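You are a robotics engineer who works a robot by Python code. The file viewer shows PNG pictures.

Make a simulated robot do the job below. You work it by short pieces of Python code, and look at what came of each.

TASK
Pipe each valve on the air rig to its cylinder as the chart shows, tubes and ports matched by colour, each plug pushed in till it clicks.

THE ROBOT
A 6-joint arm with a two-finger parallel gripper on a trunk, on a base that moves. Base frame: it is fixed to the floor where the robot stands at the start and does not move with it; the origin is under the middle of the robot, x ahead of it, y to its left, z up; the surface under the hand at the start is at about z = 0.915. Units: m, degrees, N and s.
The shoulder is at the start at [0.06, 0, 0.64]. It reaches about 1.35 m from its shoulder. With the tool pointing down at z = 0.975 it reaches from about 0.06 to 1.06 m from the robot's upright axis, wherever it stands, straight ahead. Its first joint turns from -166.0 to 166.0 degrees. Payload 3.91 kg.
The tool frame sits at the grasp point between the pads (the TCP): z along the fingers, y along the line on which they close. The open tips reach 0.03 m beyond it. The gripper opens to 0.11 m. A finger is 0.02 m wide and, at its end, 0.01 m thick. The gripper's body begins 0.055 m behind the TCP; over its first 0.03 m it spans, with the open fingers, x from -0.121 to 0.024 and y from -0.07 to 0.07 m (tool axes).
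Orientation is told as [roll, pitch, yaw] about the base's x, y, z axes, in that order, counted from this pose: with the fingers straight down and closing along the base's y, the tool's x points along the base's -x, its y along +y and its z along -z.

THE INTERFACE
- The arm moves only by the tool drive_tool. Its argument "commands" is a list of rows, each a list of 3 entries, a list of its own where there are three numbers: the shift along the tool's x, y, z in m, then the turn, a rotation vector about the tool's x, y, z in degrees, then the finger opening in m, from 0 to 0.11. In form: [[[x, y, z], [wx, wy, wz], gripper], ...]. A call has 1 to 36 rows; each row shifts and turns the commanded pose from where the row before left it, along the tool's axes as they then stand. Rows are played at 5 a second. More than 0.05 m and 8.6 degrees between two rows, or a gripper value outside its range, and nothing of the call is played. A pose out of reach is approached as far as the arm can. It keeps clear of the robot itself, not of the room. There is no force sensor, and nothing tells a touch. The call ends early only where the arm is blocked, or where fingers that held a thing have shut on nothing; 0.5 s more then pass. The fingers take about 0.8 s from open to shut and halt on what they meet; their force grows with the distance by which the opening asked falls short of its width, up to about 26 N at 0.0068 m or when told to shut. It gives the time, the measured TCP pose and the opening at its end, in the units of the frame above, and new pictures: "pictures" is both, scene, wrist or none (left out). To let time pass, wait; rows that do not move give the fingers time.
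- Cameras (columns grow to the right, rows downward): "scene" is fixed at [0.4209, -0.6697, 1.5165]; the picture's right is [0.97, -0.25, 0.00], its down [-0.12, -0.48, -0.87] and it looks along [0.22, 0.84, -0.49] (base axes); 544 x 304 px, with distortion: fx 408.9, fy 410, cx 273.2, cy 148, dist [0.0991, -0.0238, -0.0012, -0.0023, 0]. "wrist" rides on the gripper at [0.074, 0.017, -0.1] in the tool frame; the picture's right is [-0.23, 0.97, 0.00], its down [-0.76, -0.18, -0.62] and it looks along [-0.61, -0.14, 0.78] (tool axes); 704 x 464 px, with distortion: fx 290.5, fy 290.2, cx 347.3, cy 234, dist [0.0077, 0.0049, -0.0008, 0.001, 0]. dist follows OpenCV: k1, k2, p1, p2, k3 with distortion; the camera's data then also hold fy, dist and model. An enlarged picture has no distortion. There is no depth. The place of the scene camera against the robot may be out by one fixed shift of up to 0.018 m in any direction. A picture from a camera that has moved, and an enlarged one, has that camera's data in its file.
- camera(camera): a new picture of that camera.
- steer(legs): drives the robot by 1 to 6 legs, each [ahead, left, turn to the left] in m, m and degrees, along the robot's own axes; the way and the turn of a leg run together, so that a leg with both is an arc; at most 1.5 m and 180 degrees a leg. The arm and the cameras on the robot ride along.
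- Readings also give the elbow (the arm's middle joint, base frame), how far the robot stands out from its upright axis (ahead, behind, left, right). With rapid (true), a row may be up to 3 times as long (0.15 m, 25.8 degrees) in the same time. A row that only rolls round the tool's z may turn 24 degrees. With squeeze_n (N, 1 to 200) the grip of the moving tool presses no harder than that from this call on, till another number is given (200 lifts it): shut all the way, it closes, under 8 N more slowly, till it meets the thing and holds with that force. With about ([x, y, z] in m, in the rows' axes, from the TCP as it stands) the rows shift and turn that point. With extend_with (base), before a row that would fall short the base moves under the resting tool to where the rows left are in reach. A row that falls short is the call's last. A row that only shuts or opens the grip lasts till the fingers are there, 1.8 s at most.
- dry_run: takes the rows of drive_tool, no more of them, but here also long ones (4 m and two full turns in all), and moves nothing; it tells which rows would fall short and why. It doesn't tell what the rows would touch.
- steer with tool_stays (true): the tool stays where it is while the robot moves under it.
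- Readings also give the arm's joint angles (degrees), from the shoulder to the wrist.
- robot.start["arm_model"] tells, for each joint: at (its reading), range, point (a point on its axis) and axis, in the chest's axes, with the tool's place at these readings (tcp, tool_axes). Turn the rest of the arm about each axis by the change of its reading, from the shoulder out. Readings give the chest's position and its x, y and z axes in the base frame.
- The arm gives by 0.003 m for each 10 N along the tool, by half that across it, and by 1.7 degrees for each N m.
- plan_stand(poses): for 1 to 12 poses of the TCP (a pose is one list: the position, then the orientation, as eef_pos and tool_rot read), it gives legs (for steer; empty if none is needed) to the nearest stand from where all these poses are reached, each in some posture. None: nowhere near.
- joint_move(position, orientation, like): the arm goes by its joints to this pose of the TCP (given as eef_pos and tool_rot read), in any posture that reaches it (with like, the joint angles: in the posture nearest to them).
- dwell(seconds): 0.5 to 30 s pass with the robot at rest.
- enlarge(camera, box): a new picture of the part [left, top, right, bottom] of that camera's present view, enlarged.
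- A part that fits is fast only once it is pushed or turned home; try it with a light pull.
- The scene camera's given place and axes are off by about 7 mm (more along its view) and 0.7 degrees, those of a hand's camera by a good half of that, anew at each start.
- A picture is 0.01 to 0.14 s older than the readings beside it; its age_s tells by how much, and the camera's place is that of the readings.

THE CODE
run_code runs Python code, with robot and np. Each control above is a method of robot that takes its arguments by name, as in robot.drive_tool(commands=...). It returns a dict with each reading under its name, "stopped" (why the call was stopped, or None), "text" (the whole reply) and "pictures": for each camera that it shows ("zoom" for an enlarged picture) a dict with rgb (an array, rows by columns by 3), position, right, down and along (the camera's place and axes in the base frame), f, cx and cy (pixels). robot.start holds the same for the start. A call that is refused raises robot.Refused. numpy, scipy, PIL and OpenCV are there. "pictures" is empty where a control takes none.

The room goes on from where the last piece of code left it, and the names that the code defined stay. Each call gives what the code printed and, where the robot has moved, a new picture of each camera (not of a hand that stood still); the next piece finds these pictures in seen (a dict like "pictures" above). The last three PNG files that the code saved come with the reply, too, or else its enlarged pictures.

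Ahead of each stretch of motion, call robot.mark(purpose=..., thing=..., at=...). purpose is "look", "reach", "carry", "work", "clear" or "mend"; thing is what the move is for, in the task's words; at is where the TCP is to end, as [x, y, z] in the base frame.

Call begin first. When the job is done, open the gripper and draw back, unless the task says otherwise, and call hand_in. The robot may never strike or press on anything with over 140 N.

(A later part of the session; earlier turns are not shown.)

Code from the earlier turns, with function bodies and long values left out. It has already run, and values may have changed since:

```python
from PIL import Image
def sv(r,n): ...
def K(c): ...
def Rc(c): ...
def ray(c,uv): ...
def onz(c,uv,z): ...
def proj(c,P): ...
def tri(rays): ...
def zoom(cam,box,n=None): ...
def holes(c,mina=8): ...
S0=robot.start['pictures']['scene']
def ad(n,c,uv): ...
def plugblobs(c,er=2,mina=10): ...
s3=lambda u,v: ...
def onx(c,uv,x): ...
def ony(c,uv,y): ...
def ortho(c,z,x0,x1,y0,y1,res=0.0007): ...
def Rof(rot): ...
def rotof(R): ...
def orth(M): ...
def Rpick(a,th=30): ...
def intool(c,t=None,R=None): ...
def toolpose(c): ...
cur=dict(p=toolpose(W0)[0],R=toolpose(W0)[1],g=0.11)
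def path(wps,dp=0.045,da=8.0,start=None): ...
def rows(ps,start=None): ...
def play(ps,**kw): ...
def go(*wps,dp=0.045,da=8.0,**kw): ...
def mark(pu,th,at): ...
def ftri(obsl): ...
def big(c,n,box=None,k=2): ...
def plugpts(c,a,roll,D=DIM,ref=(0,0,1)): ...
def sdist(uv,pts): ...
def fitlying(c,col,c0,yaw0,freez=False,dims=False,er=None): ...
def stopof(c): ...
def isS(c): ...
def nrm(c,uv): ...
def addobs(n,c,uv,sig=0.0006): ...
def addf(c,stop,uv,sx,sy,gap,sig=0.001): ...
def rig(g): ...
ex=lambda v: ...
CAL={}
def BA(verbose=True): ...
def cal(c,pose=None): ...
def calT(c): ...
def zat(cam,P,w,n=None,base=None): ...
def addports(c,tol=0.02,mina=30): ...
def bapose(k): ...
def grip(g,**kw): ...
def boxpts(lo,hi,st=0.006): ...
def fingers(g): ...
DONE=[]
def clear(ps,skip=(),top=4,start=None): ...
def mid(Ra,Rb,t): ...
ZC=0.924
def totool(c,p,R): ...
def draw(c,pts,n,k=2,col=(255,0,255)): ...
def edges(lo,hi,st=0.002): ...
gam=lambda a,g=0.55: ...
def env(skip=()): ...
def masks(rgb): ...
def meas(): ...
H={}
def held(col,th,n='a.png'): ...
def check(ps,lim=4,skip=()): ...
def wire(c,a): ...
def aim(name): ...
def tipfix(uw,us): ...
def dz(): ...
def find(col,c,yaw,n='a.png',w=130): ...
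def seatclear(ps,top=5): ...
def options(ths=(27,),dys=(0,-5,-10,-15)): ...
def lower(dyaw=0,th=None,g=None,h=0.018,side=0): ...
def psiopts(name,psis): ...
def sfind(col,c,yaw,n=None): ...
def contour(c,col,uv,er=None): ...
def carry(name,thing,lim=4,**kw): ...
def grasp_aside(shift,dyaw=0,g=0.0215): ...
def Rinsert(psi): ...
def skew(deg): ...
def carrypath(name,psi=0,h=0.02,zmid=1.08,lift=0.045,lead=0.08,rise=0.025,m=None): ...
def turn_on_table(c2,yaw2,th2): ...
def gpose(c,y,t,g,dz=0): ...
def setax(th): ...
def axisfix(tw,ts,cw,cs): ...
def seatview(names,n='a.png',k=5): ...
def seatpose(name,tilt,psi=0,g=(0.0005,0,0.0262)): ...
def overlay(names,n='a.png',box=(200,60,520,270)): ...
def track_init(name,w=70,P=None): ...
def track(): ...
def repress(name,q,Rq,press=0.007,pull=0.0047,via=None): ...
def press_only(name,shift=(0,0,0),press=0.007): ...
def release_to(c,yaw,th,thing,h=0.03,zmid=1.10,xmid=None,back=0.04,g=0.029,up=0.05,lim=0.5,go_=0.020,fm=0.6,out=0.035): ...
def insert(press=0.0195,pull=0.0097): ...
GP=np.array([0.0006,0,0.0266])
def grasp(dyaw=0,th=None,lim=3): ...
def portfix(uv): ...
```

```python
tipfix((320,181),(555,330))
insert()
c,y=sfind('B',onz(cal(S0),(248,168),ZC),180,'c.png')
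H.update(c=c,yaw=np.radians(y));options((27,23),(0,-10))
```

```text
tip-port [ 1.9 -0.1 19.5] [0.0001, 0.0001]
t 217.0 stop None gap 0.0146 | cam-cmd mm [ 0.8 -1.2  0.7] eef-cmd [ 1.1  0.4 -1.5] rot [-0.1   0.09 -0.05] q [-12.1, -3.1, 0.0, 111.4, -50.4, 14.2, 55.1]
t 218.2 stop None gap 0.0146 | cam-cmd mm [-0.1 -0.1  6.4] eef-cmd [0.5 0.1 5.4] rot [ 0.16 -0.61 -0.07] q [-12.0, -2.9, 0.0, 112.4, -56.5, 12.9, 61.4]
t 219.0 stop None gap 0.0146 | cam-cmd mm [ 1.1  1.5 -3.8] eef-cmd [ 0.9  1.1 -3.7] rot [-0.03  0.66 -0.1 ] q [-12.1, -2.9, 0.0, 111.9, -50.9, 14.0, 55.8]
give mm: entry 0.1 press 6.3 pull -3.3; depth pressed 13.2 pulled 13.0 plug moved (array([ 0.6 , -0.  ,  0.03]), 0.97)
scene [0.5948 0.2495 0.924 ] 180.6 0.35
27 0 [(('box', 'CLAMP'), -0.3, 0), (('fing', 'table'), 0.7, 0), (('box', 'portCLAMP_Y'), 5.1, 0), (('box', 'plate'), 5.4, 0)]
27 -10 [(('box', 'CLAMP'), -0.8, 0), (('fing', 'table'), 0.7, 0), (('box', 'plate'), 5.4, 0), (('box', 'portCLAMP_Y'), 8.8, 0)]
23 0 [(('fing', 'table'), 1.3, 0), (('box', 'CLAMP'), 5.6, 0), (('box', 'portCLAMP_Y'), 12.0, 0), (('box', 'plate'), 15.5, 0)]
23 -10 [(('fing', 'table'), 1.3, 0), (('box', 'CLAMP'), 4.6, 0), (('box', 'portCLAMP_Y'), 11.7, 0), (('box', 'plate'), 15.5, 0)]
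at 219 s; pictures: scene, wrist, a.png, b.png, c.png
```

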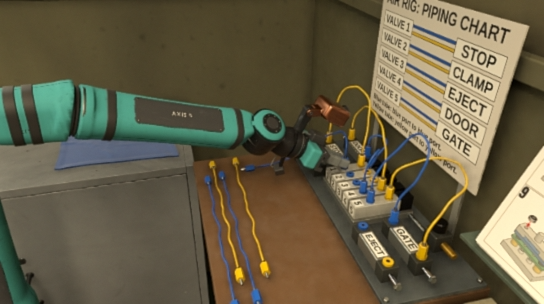

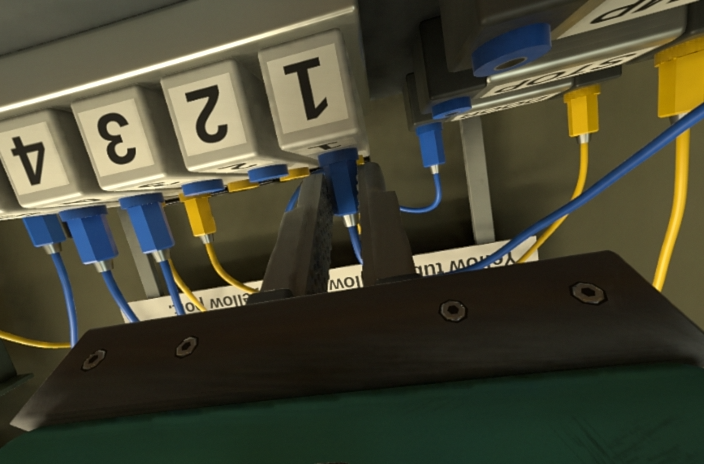

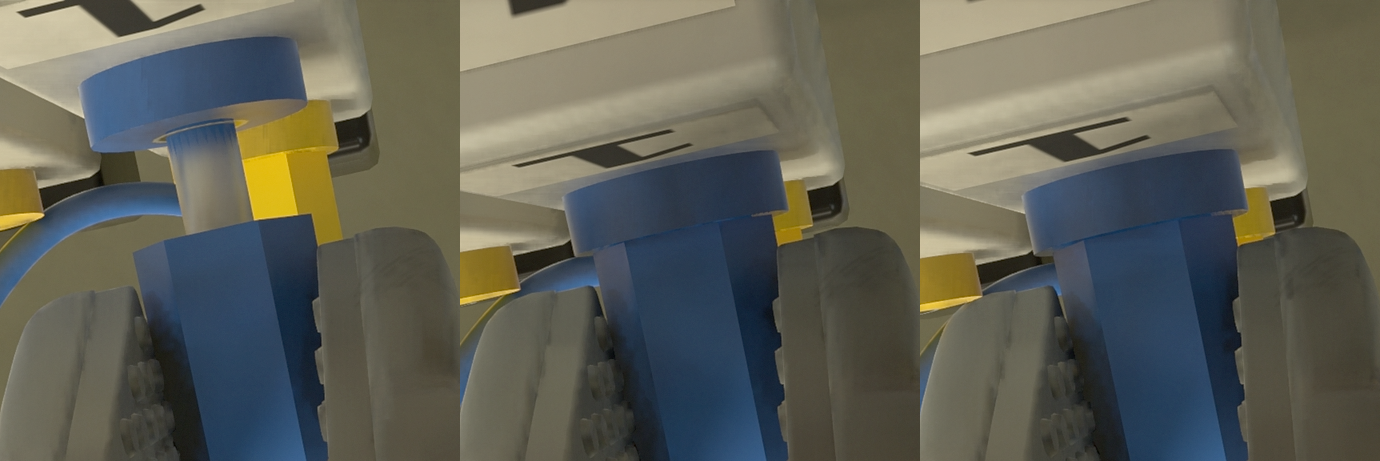

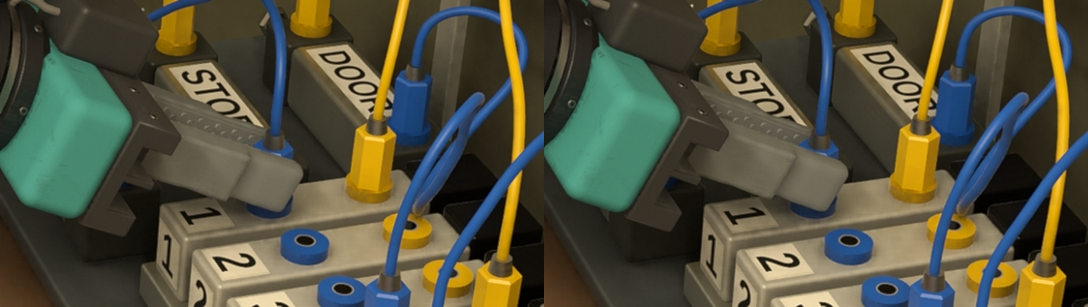

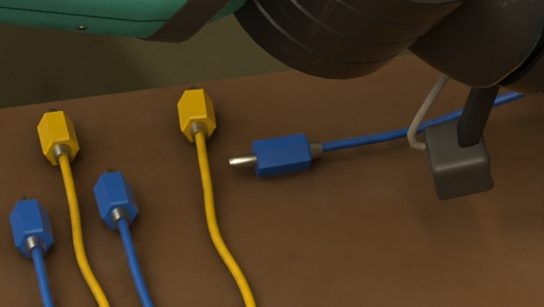

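```python
options((20,),(0,))
_t=dict(H);th=20;ax=np.array([np.cos(np.radians(th)),0,np.sin(np.radians(th))]);DONE.append('V1_B');H.update(th=th,tip=GP+0.0233*ax);psiopts('STOP_B',(0,-10));H.update(_t)
release_to(c,y,20,'other plug of the blue tube of valve 1',h=0.025,zmid=1.11,back=0.045,up=0.05,out=0.05,xmid=0.615)
find('B',c,y)
zoom('scene',[220,60,420,220],'c.png');
```

```text
20 0 [(('fing', 'table'), 1.8, 0), (('box', 'CLAMP'), 6.6, 0), (('box', 'portCLAMP_Y'), 17.5, 0), (('box', 'plate'), 23.1, 0)]
0 [(('cam', 'table'), 10.7, 0), (('fing', 'valves'), 15.7, 0), (('body', 'portCLAMP_B'), 17.9, 0), (('fing', 'portCLAMP_B'), 19.6, 0)]
-10 [(('cam', 'table'), 10.7, 0), (('body', 'portCLAMP_B'), 17.7, 0), (('fing', 'portCLAMP_B'), 18.8, 0), (('fing', 'CLAMP'), 20.3, 0)]
14 [(('fing', 'portV1_B'), 10.1, 0), (('fing', 'portV2_B'), 11.7, 0), (('fing', 'valves'), 13.4, 0), (('box', 'CLAMP'), 14.0, 13)] every row is in reach
t 219.7 stop None gap 0.0196 | cam-cmd mm [-0.   0.4 -0.7] eef-cmd [ 0.9 -0.5 -1.2] rot [-0.19  0.1  -0.12] q [-12.1, -2.9, 0.0, 112.2, -53.4, 13.7, 58.1]
t 224.1 stop None gap 0.0287 | cam-cmd mm [ 2.2  1.1 -0.8] eef-cmd [1.5 0.8 0.2] rot [-0.07  0.13 -0.2 ] q [-22.2, 6.7, 0.0, 93.7, 7.3, 98.0, 21.6]
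plug [0.5944 0.2511 0.924 ] yaw 182.5 res 0.87 free z [0.5945 0.2509 0.9222] 0.35
at 224 s; pictures: scene, wrist, a.png, c.png
```

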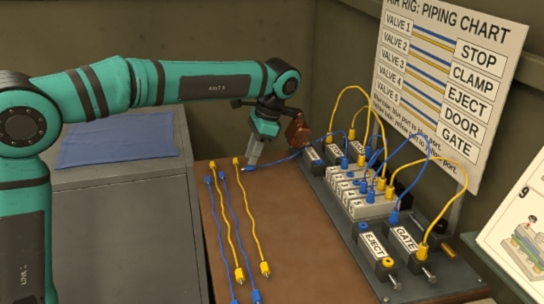

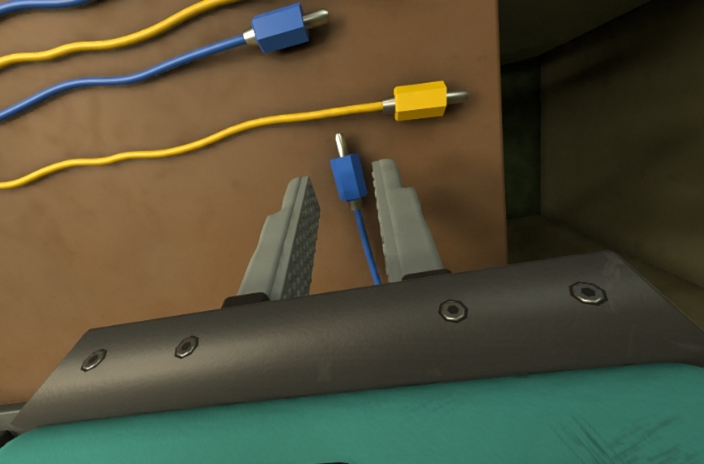

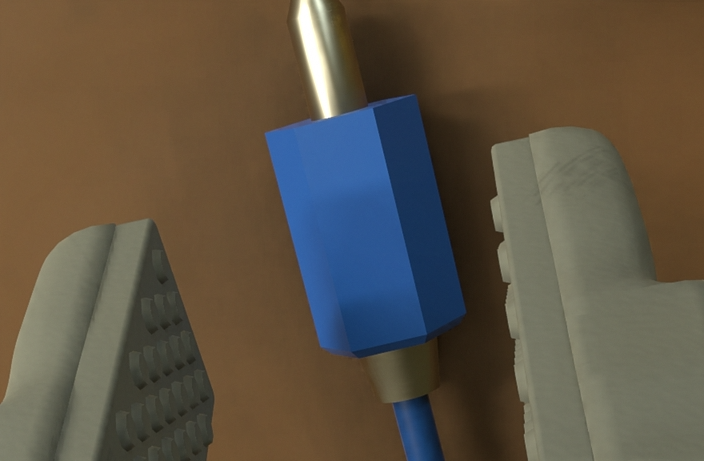

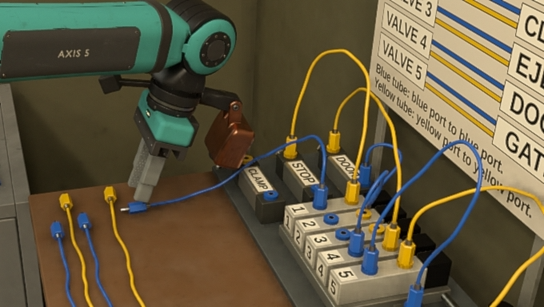

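```python
H['c'][2]=0.923
grasp()
carry('STOP_B','blue tube plug to STOP blue port',psi=0,m=[0.665,0.225,1.07],lead=0.05,rise=0.035)
```

```text
[(('fing', 'table'), 0.8, 0), (('box', 'CLAMP'), 7.3, 0), (('box', 'portCLAMP_Y'), 17.9, 0), (('box', 'plate'), 22.1, 0)]
t 225.1 stop None gap 0.0287 | cam-cmd mm [ 1.4 -1.  -1.3] eef-cmd [ 1.6  0.1 -0.5] rot [-0.19  0.26 -0.54] q [-22.5, 6.9, 0.0, 96.3, 6.8, 95.5, 20.1]
plug [0.5944 0.2507 0.924 ] yaw 182.5 res 1.18 free z [0.5946 0.2505 0.9223] 0.54
before closing [0.0006 0.0009 0.025 ] 0.03162243068376824
t 225.7 stop None gap 0.0144 | cam-cmd mm [ 1.2 -0.9 -1.6] eef-cmd [ 1.4  0.2 -0.8] rot [-0.24  0.26 -0.54] q [-22.5, 6.9, 0.0, 96.4, 6.8, 95.5, 20.1]
in hand [ 0.7  0.1 24.7] yaw err 1.9 res 5.32
15 [(('box', 'CLAMP'), 15.8, 0), (('box', 'portCLAMP_Y'), 19.2, 0), (('fing', 'table'), 23.2, 0), (('fing', 'plugV1_B'), 28.2, 14)] every row is in reach
seated [(('fing', 'portSTOP_B'), 2.8, 0), (('fing', 'STOP'), 6.4, 0), (('cam', 'table'), 12.2, 0), (('fing', 'valves'), 15.6, 0), (('body', 'portCLAMP_B'), 18.6, 0)]
t 229.4 stop None gap 0.0127 | cam-cmd mm [ 0.6 -1.6 -1. ] eef-cmd [ 0.9 -3.  -1.2] rot [-0.04  0.38 -0.41] q [-17.3, 0.1, 0.0, 109.6, -85.9, 16.8, 92.1]
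ports ['STOP_B'] fix mm [0.2 0.9 1.3] res 2.6 TIP-PORT [ 0.8 -1.5 20.1] axis [-0.0062 -0.     -1.    ]
at 229 s; pictures: scene, wrist, a.png, b.png, c.png
```

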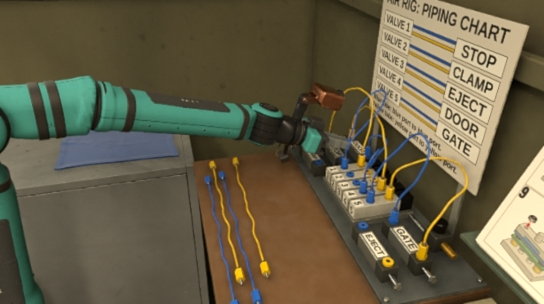

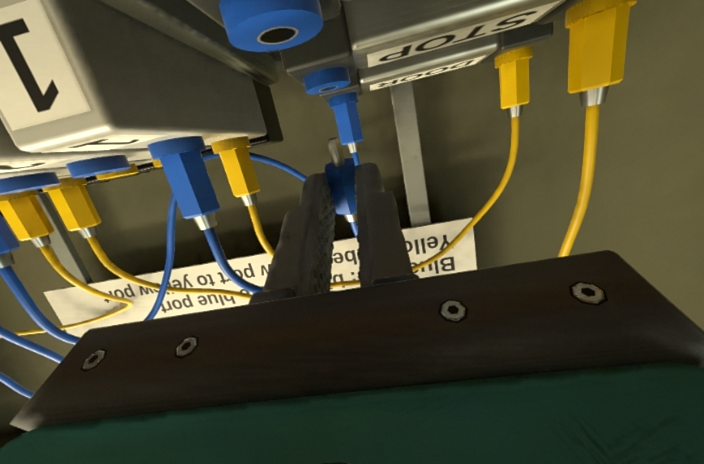

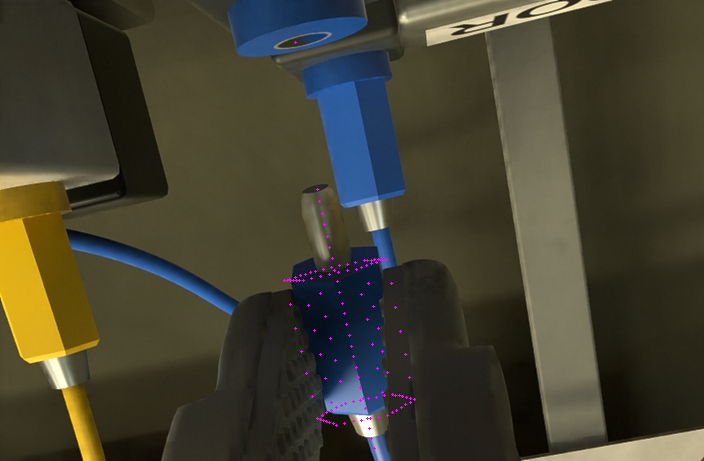

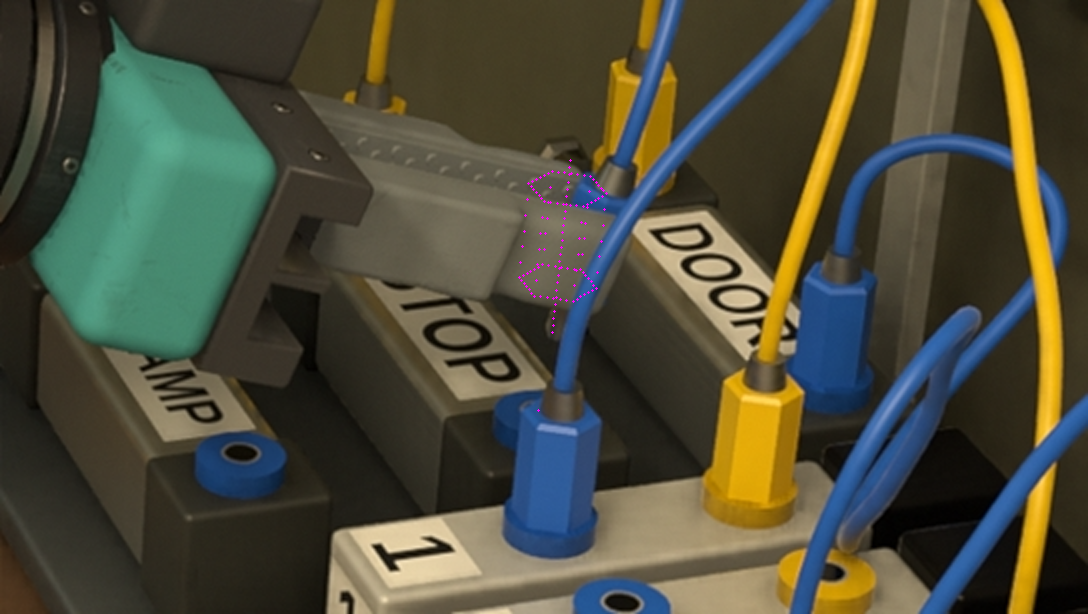

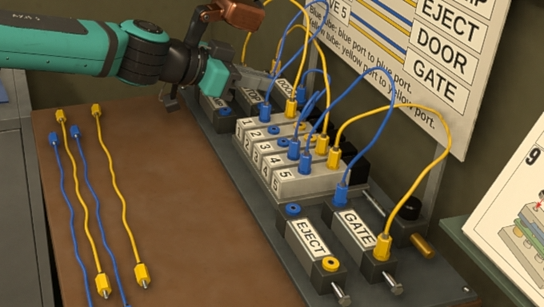

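```python
z=zoom('wrist',[280,125,420,230]);Image.fromarray(gam(z['rgb'],.55)).save('a.png');zw=dict(z,**{k:H['sw'][k] for k in('position','right','down','along')})
zs=zat('scene',CAL['P']['STOP_B']+[0.005,0,0.04],55);Image.fromarray(gam(zs['rgb'],.6)).resize((1632,921),Image.BICUBIC).save('b.png')
z=zat('wrist',CAL['P']['STOP_B'],118);Image.fromarray(gam(z['rgb'],.6)).save('c.png');zp_=dict(z,**{k:H['sw'][k] for k in('position','right','down','along')});print(proj(zp_,CAL['P']['STOP_B']))
portfix((303,40));t,a=axisfix((315,188),(553,337),(372,435),(620,166));print((t-CAL['P']['STOP_B'])*1e3)
p,R=H['pose'];print('tool tip',R.T@(t-p),'axis',R.T@a,'centre',R.T@(t-a*0.0233-p))
```

```text
[[332.5359 213.6996]]
camera shift [-0.1334 -1.2123  0.0159]
len 0.04254822588241055 lean deg [-13.9325   1.8159] [0.0001, 0.0001] [0.0009, 0.0009]
[ 0.3953 -2.9611 19.7846]
tool tip [ 0.023  -0.0014  0.0324] axis [0.9936 0.0301 0.1091] centre [-0.0001 -0.0021  0.0299]
at 229 s; pictures: a.png, b.png, c.png
```

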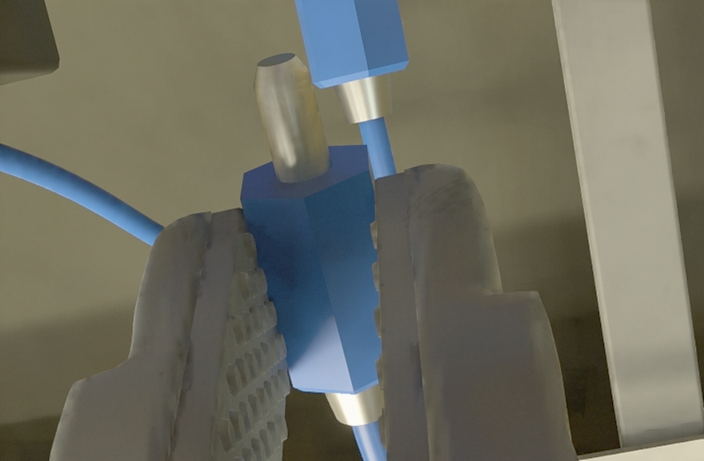

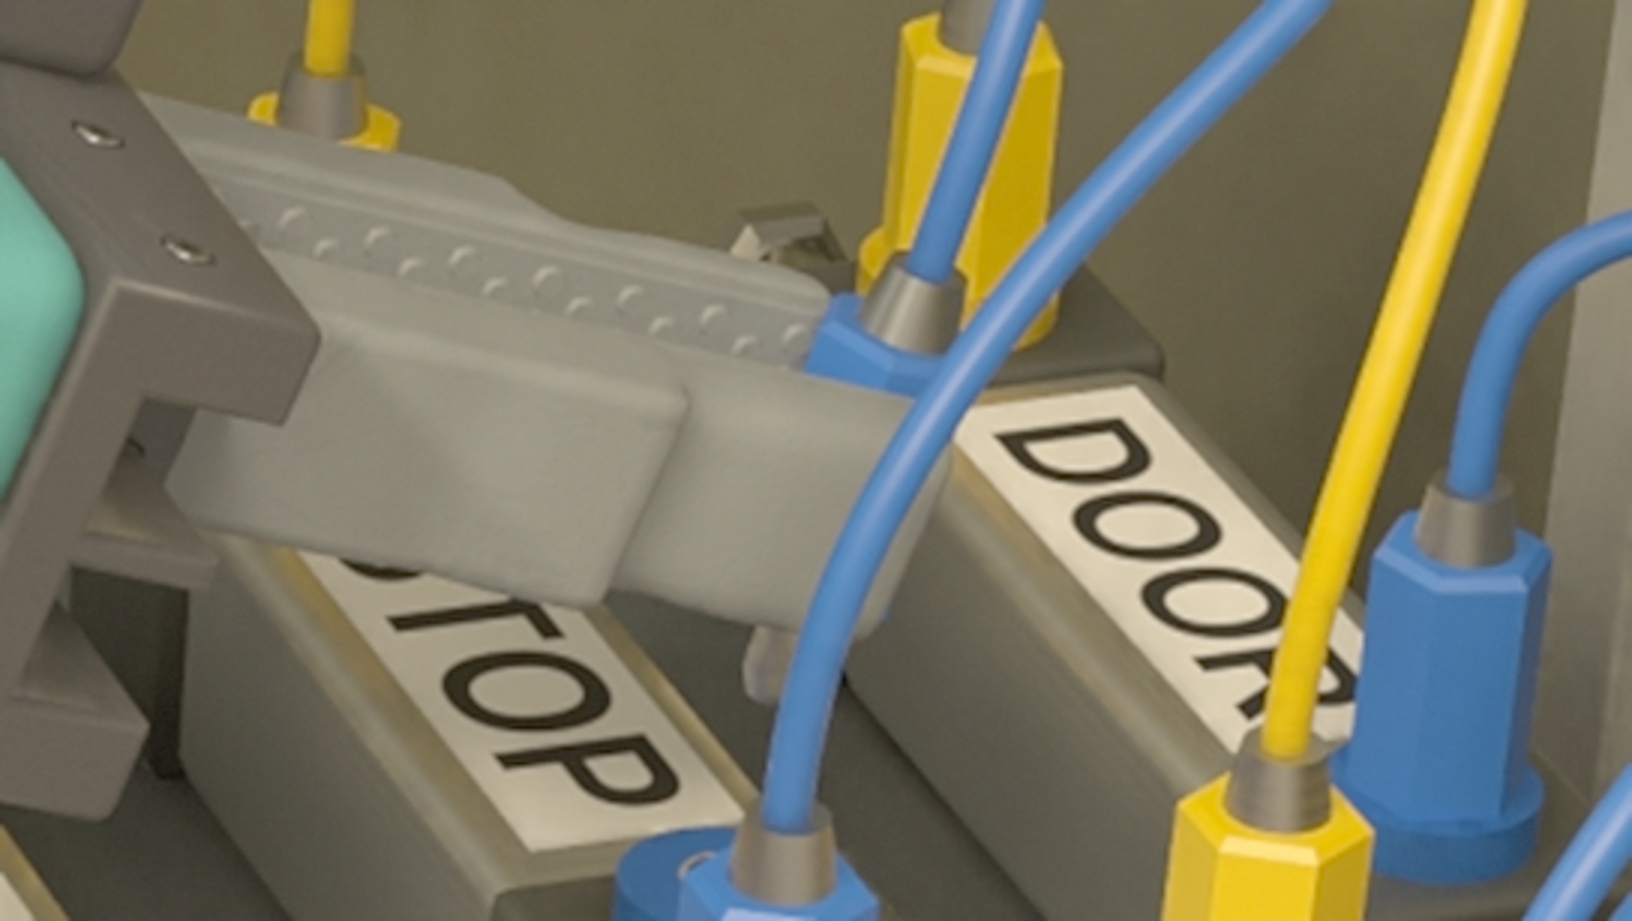

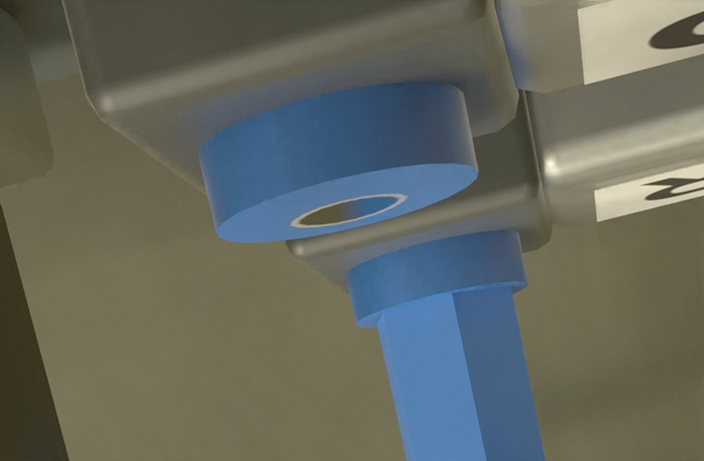

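```python
def leanview(k=1):
    z=zoom('wrist',[280,115,420,230]);Image.fromarray(gam(z['rgb'],.55)).save('a.png')
    zs=zat('scene',CAL['P'][H['name']]+[0.005,0,0.025],55);c=cal(dict(zs,rgb=gam(zs['rgb'],.6)));P=CAL['P'][H['name']]
    draw(c,np.linspace(P,P+[0,0,0.042],22),'b.png',2);H['ls']=c
b=cur['p']-(t-CAL['P']['STOP_B'])+[-0.0003,0,0];R=cur['R']
mark('mend','blue plug tipped in the fingers, into STOP blue port',b-[0,0,0.004])
play([(b+[0,0,h],R,0) for h in(0.010,0.003,-0.001,-0.004)]);leanview()
```

```text
t 230.5 stop None gap 0.0127 | cam-cmd mm [ 0.4 -2.   1.5] eef-cmd [ 0.5 -2.6  1.9] rot [-0.03  0.18 -0.6 ] q [-17.7, 0.8, 0.0, 111.5, -94.5, 17.2, 101.1]
at 231 s; pictures: scene, wrist, a.png, b.png
```

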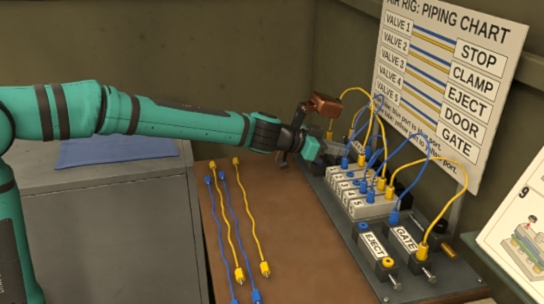

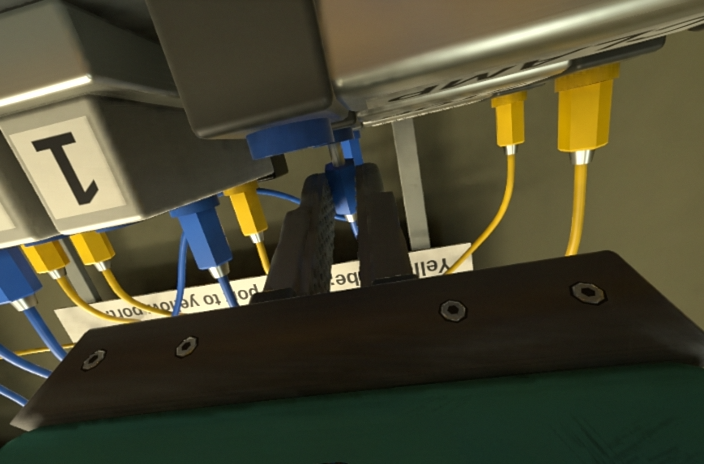

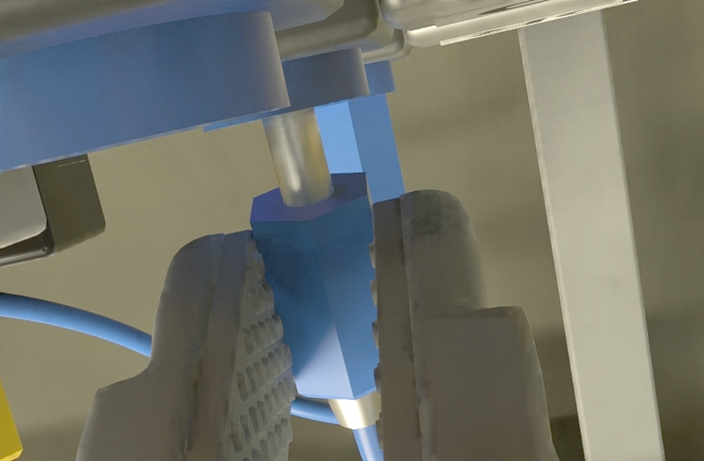

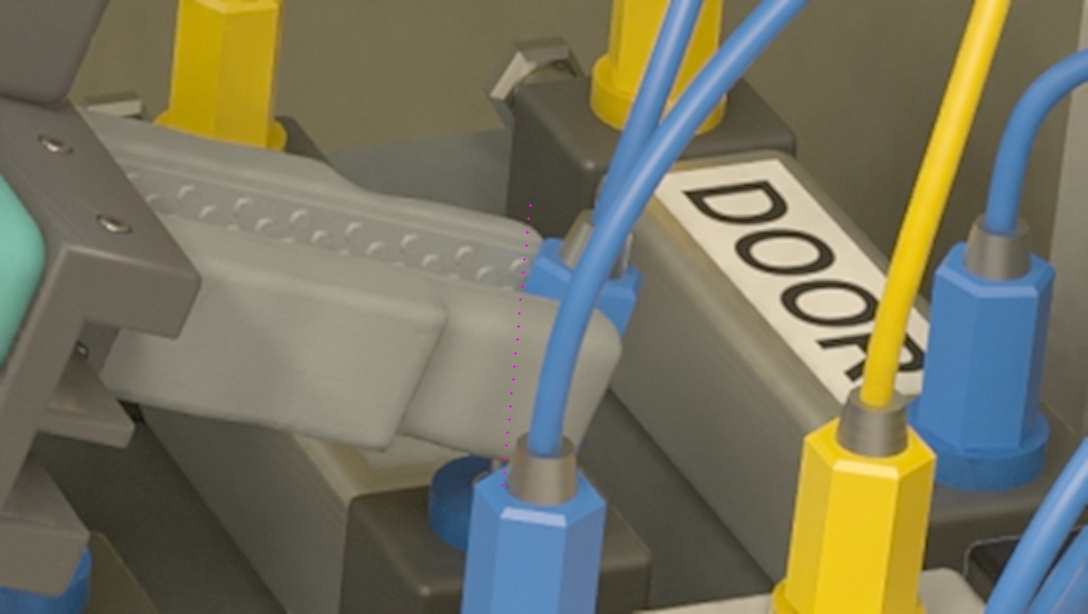

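```python
play([(b+[-0.0012,0,-0.0045],R,0),(b+[-0.0022,0,-0.0053],R,0),(b+[-0.0032,0,-0.006],R,0)]);leanview()
```

```text
t 231.4 stop None gap 0.0127 | cam-cmd mm [ 2.  -0.3  0.8] eef-cmd [ 3.3 -2.1  1.9] rot [-0.21 -0.49 -0.48] q [-17.8, 0.7, 0.0, 111.8, -97.1, 17.4, 103.6]
at 231 s; pictures: scene, wrist, a.png, b.png
```

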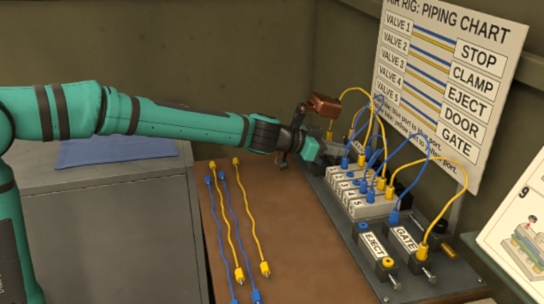

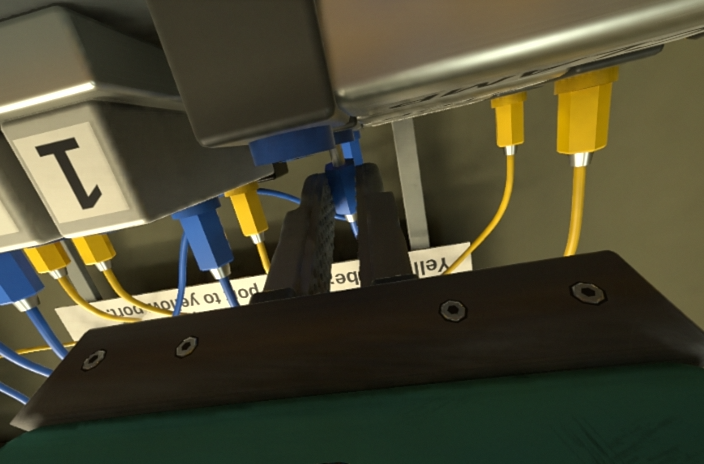

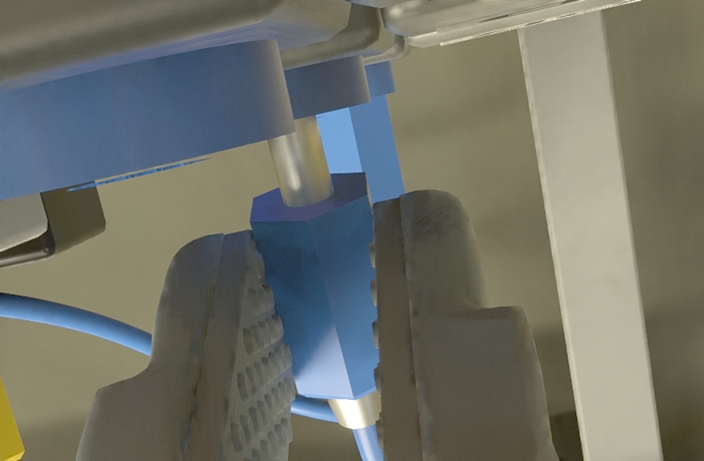

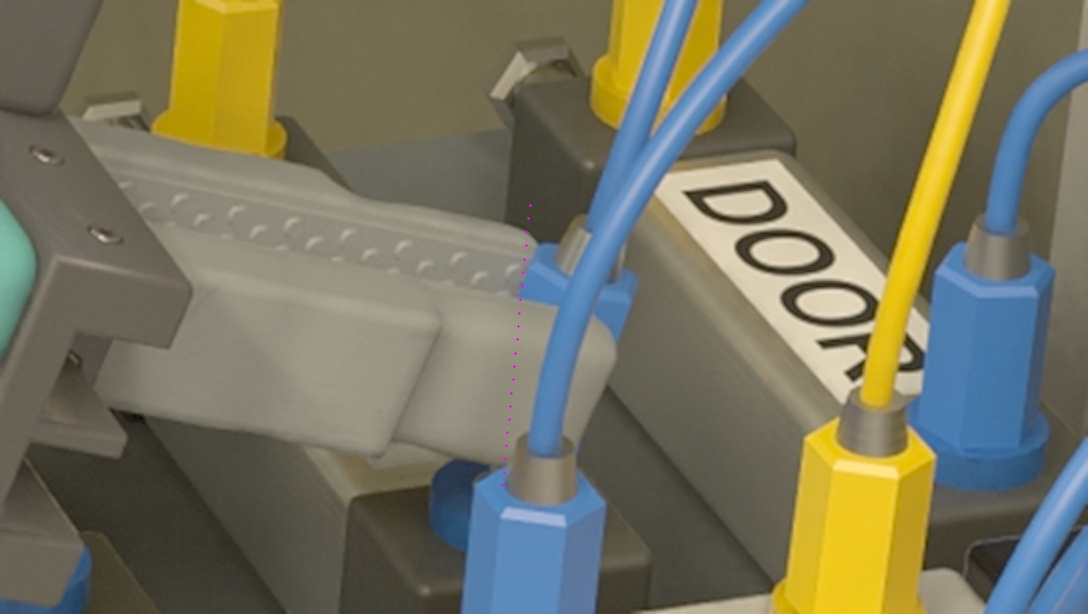

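```python
play([(b+[-0.0045,0,-0.0065],R,0),(b+[-0.0055,0,-0.007],R,0),(b+[-0.0065,0,-0.0075],R,0)]);leanview()
```

```text
t 232.4 stop None gap 0.0128 | cam-cmd mm [ 3.  -1.1  3.7] eef-cmd [ 2.9 -2.3  1.9] rot [-0.14 -0.75 -0.51] q [-17.8, 0.4, 0.0, 112.3, -98.8, 17.6, 105.4]
at 232 s; pictures: scene, wrist, a.png, b.png
```

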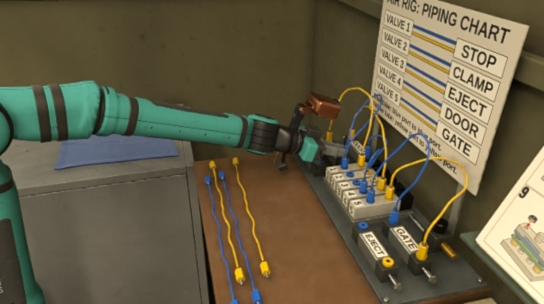

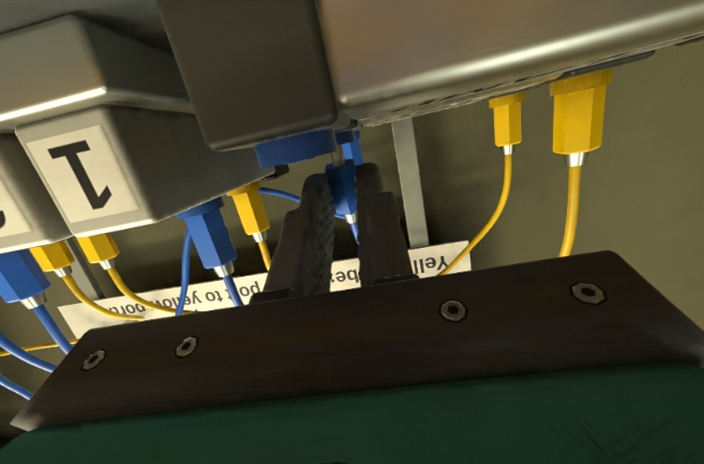

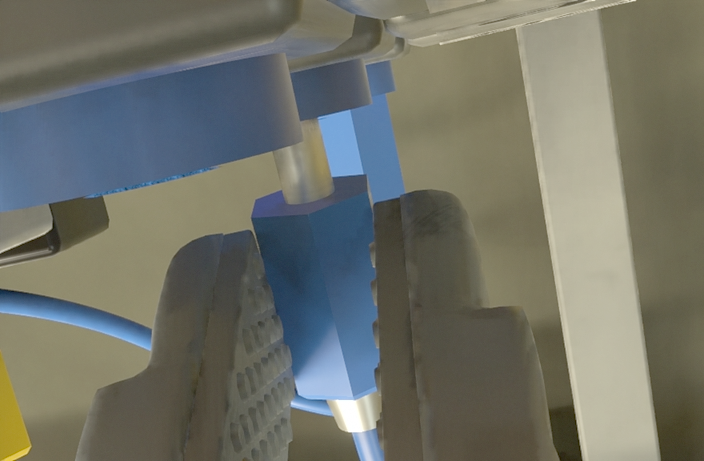

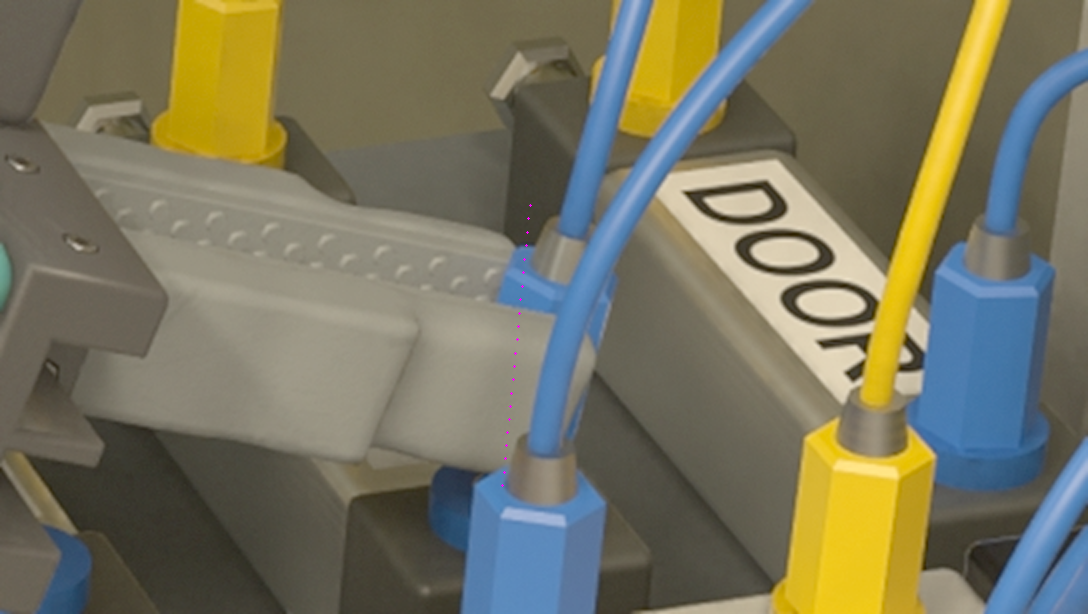

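```python
play([(b+[-0.008,0,-0.0078],R,0),(b+[-0.0093,0,-0.008],R,0),(b+[-0.0103,0,-0.0082],R,0)]);leanview()
```

```text
t 233.4 stop None gap 0.0127 | cam-cmd mm [ 1.6 -1.9  1. ] eef-cmd [ 1.3 -2.5  1. ] rot [-0.18 -0.2  -0.57] q [-18.0, 0.1, 0.0, 112.8, -97.3, 17.7, 103.9]
at 233 s; pictures: scene, wrist, a.png, b.png
```

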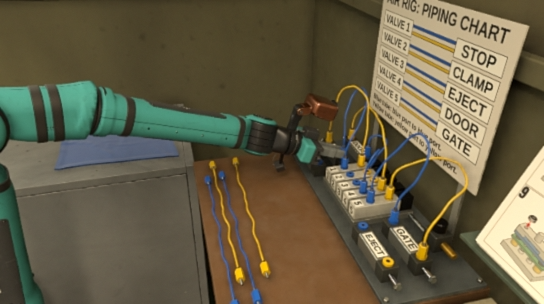

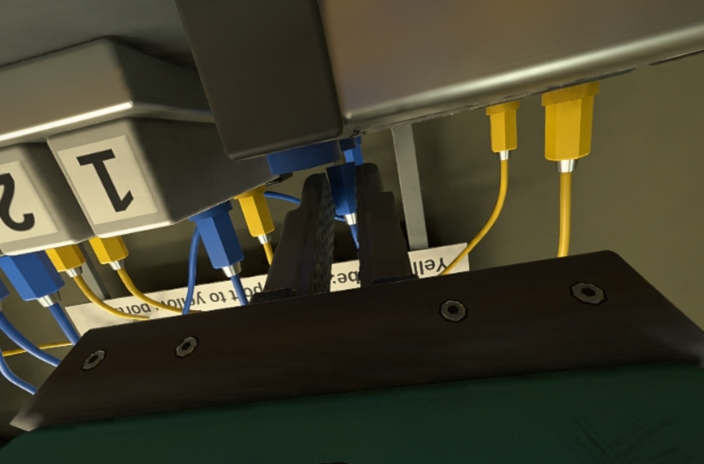

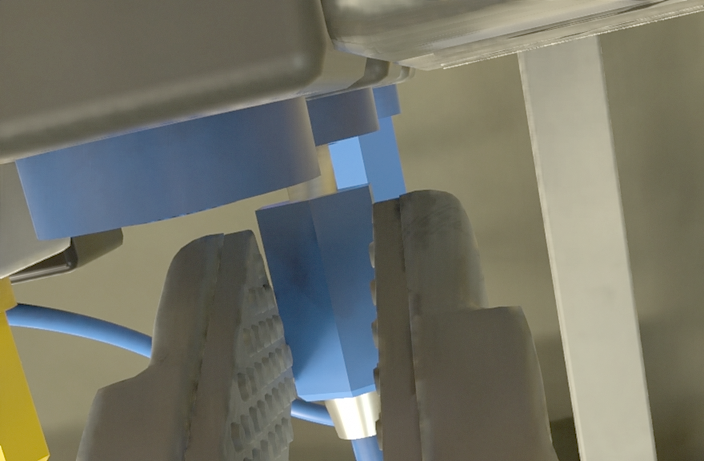

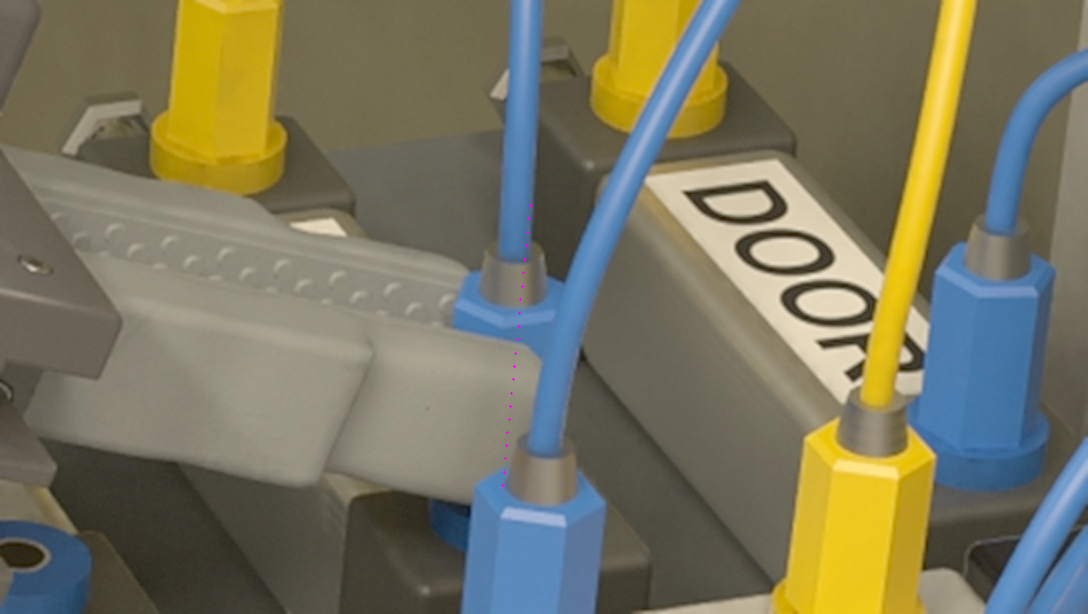

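```python
b2=b+[-0.0085,0,-0.0005]
mark('work','push the plug into port STOP_B till it clicks',b2-[0,0,0.012])
play([(b2+[0,0,h],R,0) for h in(-0.009,-0.013,-0.0165,-0.0195,-0.0195)]);leanview()
track_init('STOP_B',P=CAL['P']['STOP_B']+[0,0,0.027])
mark('work','light pull on the plug in port STOP_B',b2-[0,0,0.01])
play([(b2+[0,0,h],R,0) for h in(-0.012,-0.0097)]);print(track());H['neutral']=b2-[0,0,0.0135]
seatview(['STOP_B','V1_B'],'c.png',4)
```

```text
t 234.5 stop None gap 0.0127 | cam-cmd mm [ 0.4 -2.3  7.1] eef-cmd [-0.6 -2.3  7.6] rot [ 0.01 -0.71 -0.61] q [-18.0, 0.4, 0.0, 113.4, -101.4, 18.0, 108.4]
t 235.3 stop None gap 0.0127 | cam-cmd mm [ 0.1 -2.2 -2.5] eef-cmd [-0.6 -2.6 -2.8] rot [ 0.    0.54 -0.54] q [-17.9, 0.3, 0.0, 113.0, -96.1, 17.3, 103.0]
(array([ 0.44, -0.  ,  0.26]), 0.95)
STOP_B px/mm 12.079640566989523
V1_B px/mm 12.655137454406033
at 235 s; pictures: scene, wrist, a.png, b.png, c.png
```

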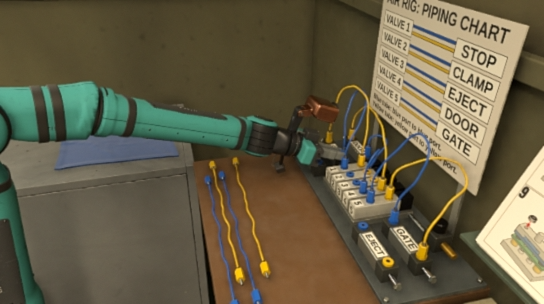

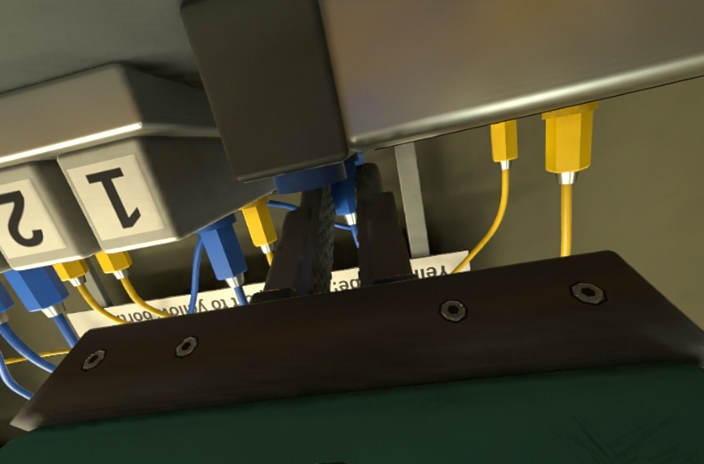

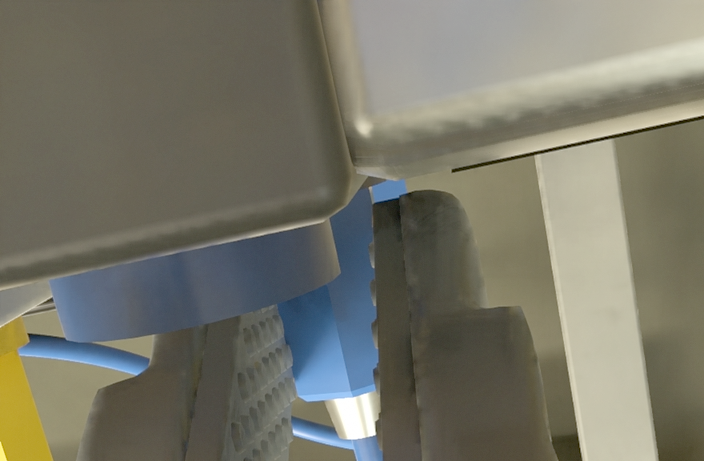

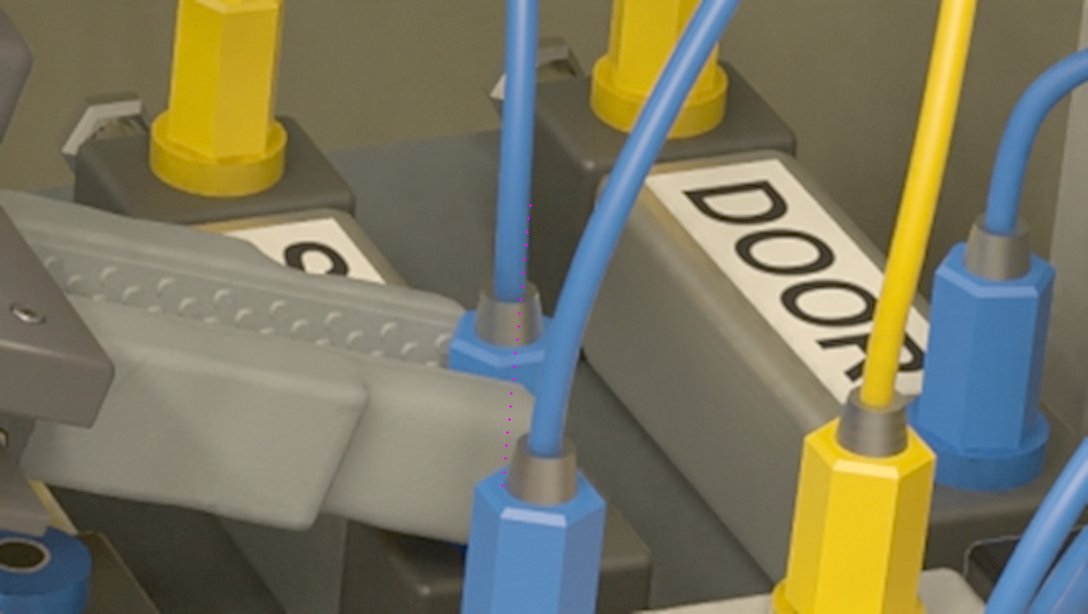

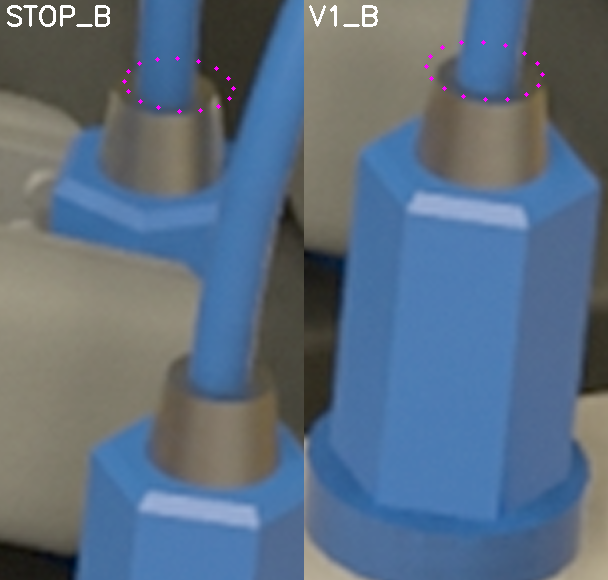

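```python
c,y=sfind('Y',(0.56,0.295),90)
release_to(c,y,27,'first plug of the yellow tube for CLAMP',zmid=1.08,back=0.045,up=0.05,out=0.05)
find('Y',c,y)
assert H['res']<1.6
H['c'][2]=np.clip((ZC+H['zfree'])/2,0.9235,0.9242)
grasp()
zoom('scene',[260,60,480,260],'b.png');
```

```text
scene [0.5646 0.2925 0.924 ] 83.7 0.9
19 [(('fing', 'STOP'), 10.6, 0), (('fing', 'portSTOP_B'), 11.8, 0), (('cam', 'table'), 16.1, 0), (('fing', 'portCLAMP_B'), 16.6, 1)] every row is in reach
t 236.0 stop None gap 0.0195 | cam-cmd mm [-0.  -0.3 -2.5] eef-cmd [ 1.2 -1.5 -2.2] rot [-0.22  0.24 -0.46] q [-18.0, 0.4, 0.0, 113.3, -98.4, 17.6, 105.2]
t 240.5 stop None gap 0.0288 | cam-cmd mm [ 1.1 -1.  -1.1] eef-cmd [-0.1  0.2 -0.8] rot [ 0.15  0.03 -0.43] q [-20.7, -6.4, 0.0, 108.9, 26.1, 66.5, 109.2]
plug [0.5645 0.2945 0.924 ] yaw 84.0 res 0.44 free z [0.5644 0.2945 0.9236] 0.35
[(('fing', 'table'), 0.5, 0), (('box', 'table'), 13.2, 0), (('body', 'table'), 64.6, 0), (('wrist', 'table'), 107.8, 0)]
t 241.6 stop None gap 0.0288 | cam-cmd mm [ 1.3 -1.2 -0.2] eef-cmd [ 0.7 -1.  -1.3] rot [ 0.02 -0.01 -0.64] q [-21.0, -5.9, 0.0, 111.5, 26.7, 63.7, 108.0]
plug [0.5652 0.2939 0.924 ] yaw 84.0 res 1.13 free z [0.5651 0.2939 0.923 ] 0.73
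before closing [0.0006 0.     0.0266] -0.002985025598121638
t 242.1 stop None gap 0.0147 | cam-cmd mm [ 1.9 -2.7 -1.7] eef-cmd [ 0.5 -1.9 -1.7] rot [ 0.08  0.07 -0.06] q [-20.9, -5.8, 0.0, 111.4, 26.7, 64.0, 107.4]
in hand [ 1.4  0.3 26. ] yaw err 1.0 res 7.22
at 242 s; pictures: scene, wrist, a.png, c.png, b.png
```

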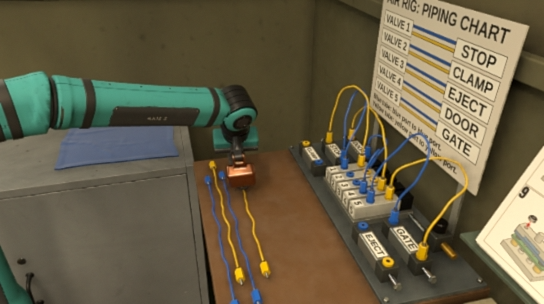

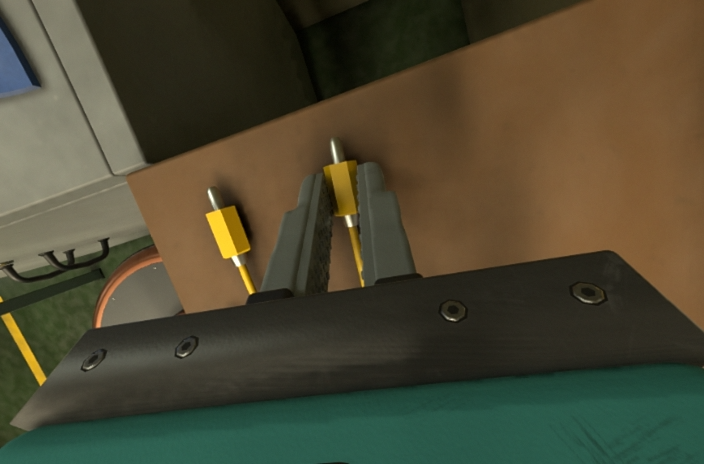

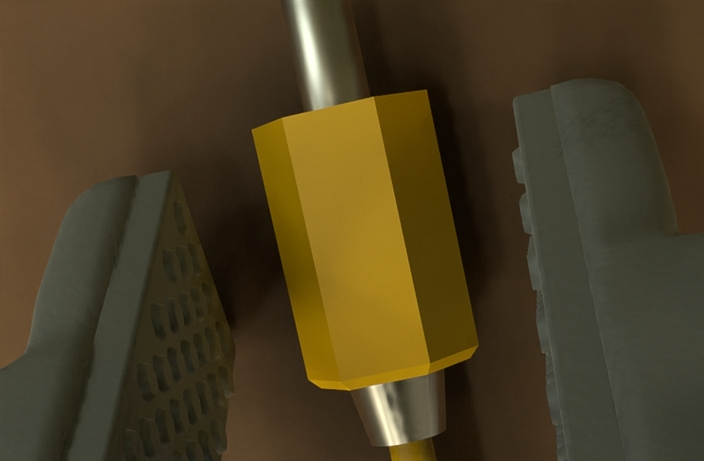

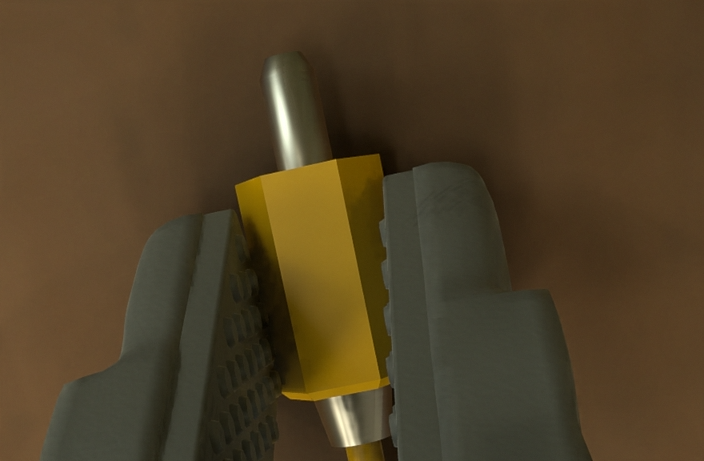

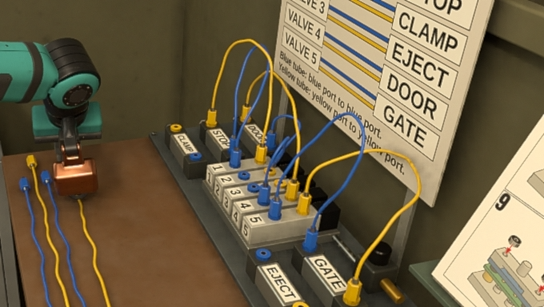

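```python
carry('CLAMP_Y','yellow tube plug to CLAMP yellow port',psi=10,m=[0.64,0.272,1.045],lead=0.03,rise=0.02)
```

```text
19 [(('fing', 'table'), 22.7, 0), (('fing', 'portCLAMP_Y'), 34.5, 18), (('box', 'table'), 38.7, 0), (('fing', 'CLAMP'), 39.5, 18)] every row is in reach
seated [(('fing', 'portCLAMP_Y'), 3.1, 0), (('fing', 'CLAMP'), 7.5, 0), (('cam', 'table'), 34.1, 0), (('fing', 'plate'), 43.3, 0), (('fing', 'STOP'), 47.0, 0)]
t 246.4 stop None gap 0.0147 | cam-cmd mm [ 1.2 -1.3 -0.2] eef-cmd [ 1.  -1.1 -0.2] rot [ 0.18 -0.02 -0.38] q [-25.6, -3.1, 0.0, 110.2, -54.1, 17.6, 60.3]
ports ['CLAMP_Y', 'CLAMP_B'] fix mm [ 0.9 -1.2  0.5] res 2.4 TIP-PORT [ 2.1 -2.5 20.3] axis [ 0.0012  0.0026 -1.    ]
at 246 s; pictures: scene, wrist, a.png, b.png, c.png
```

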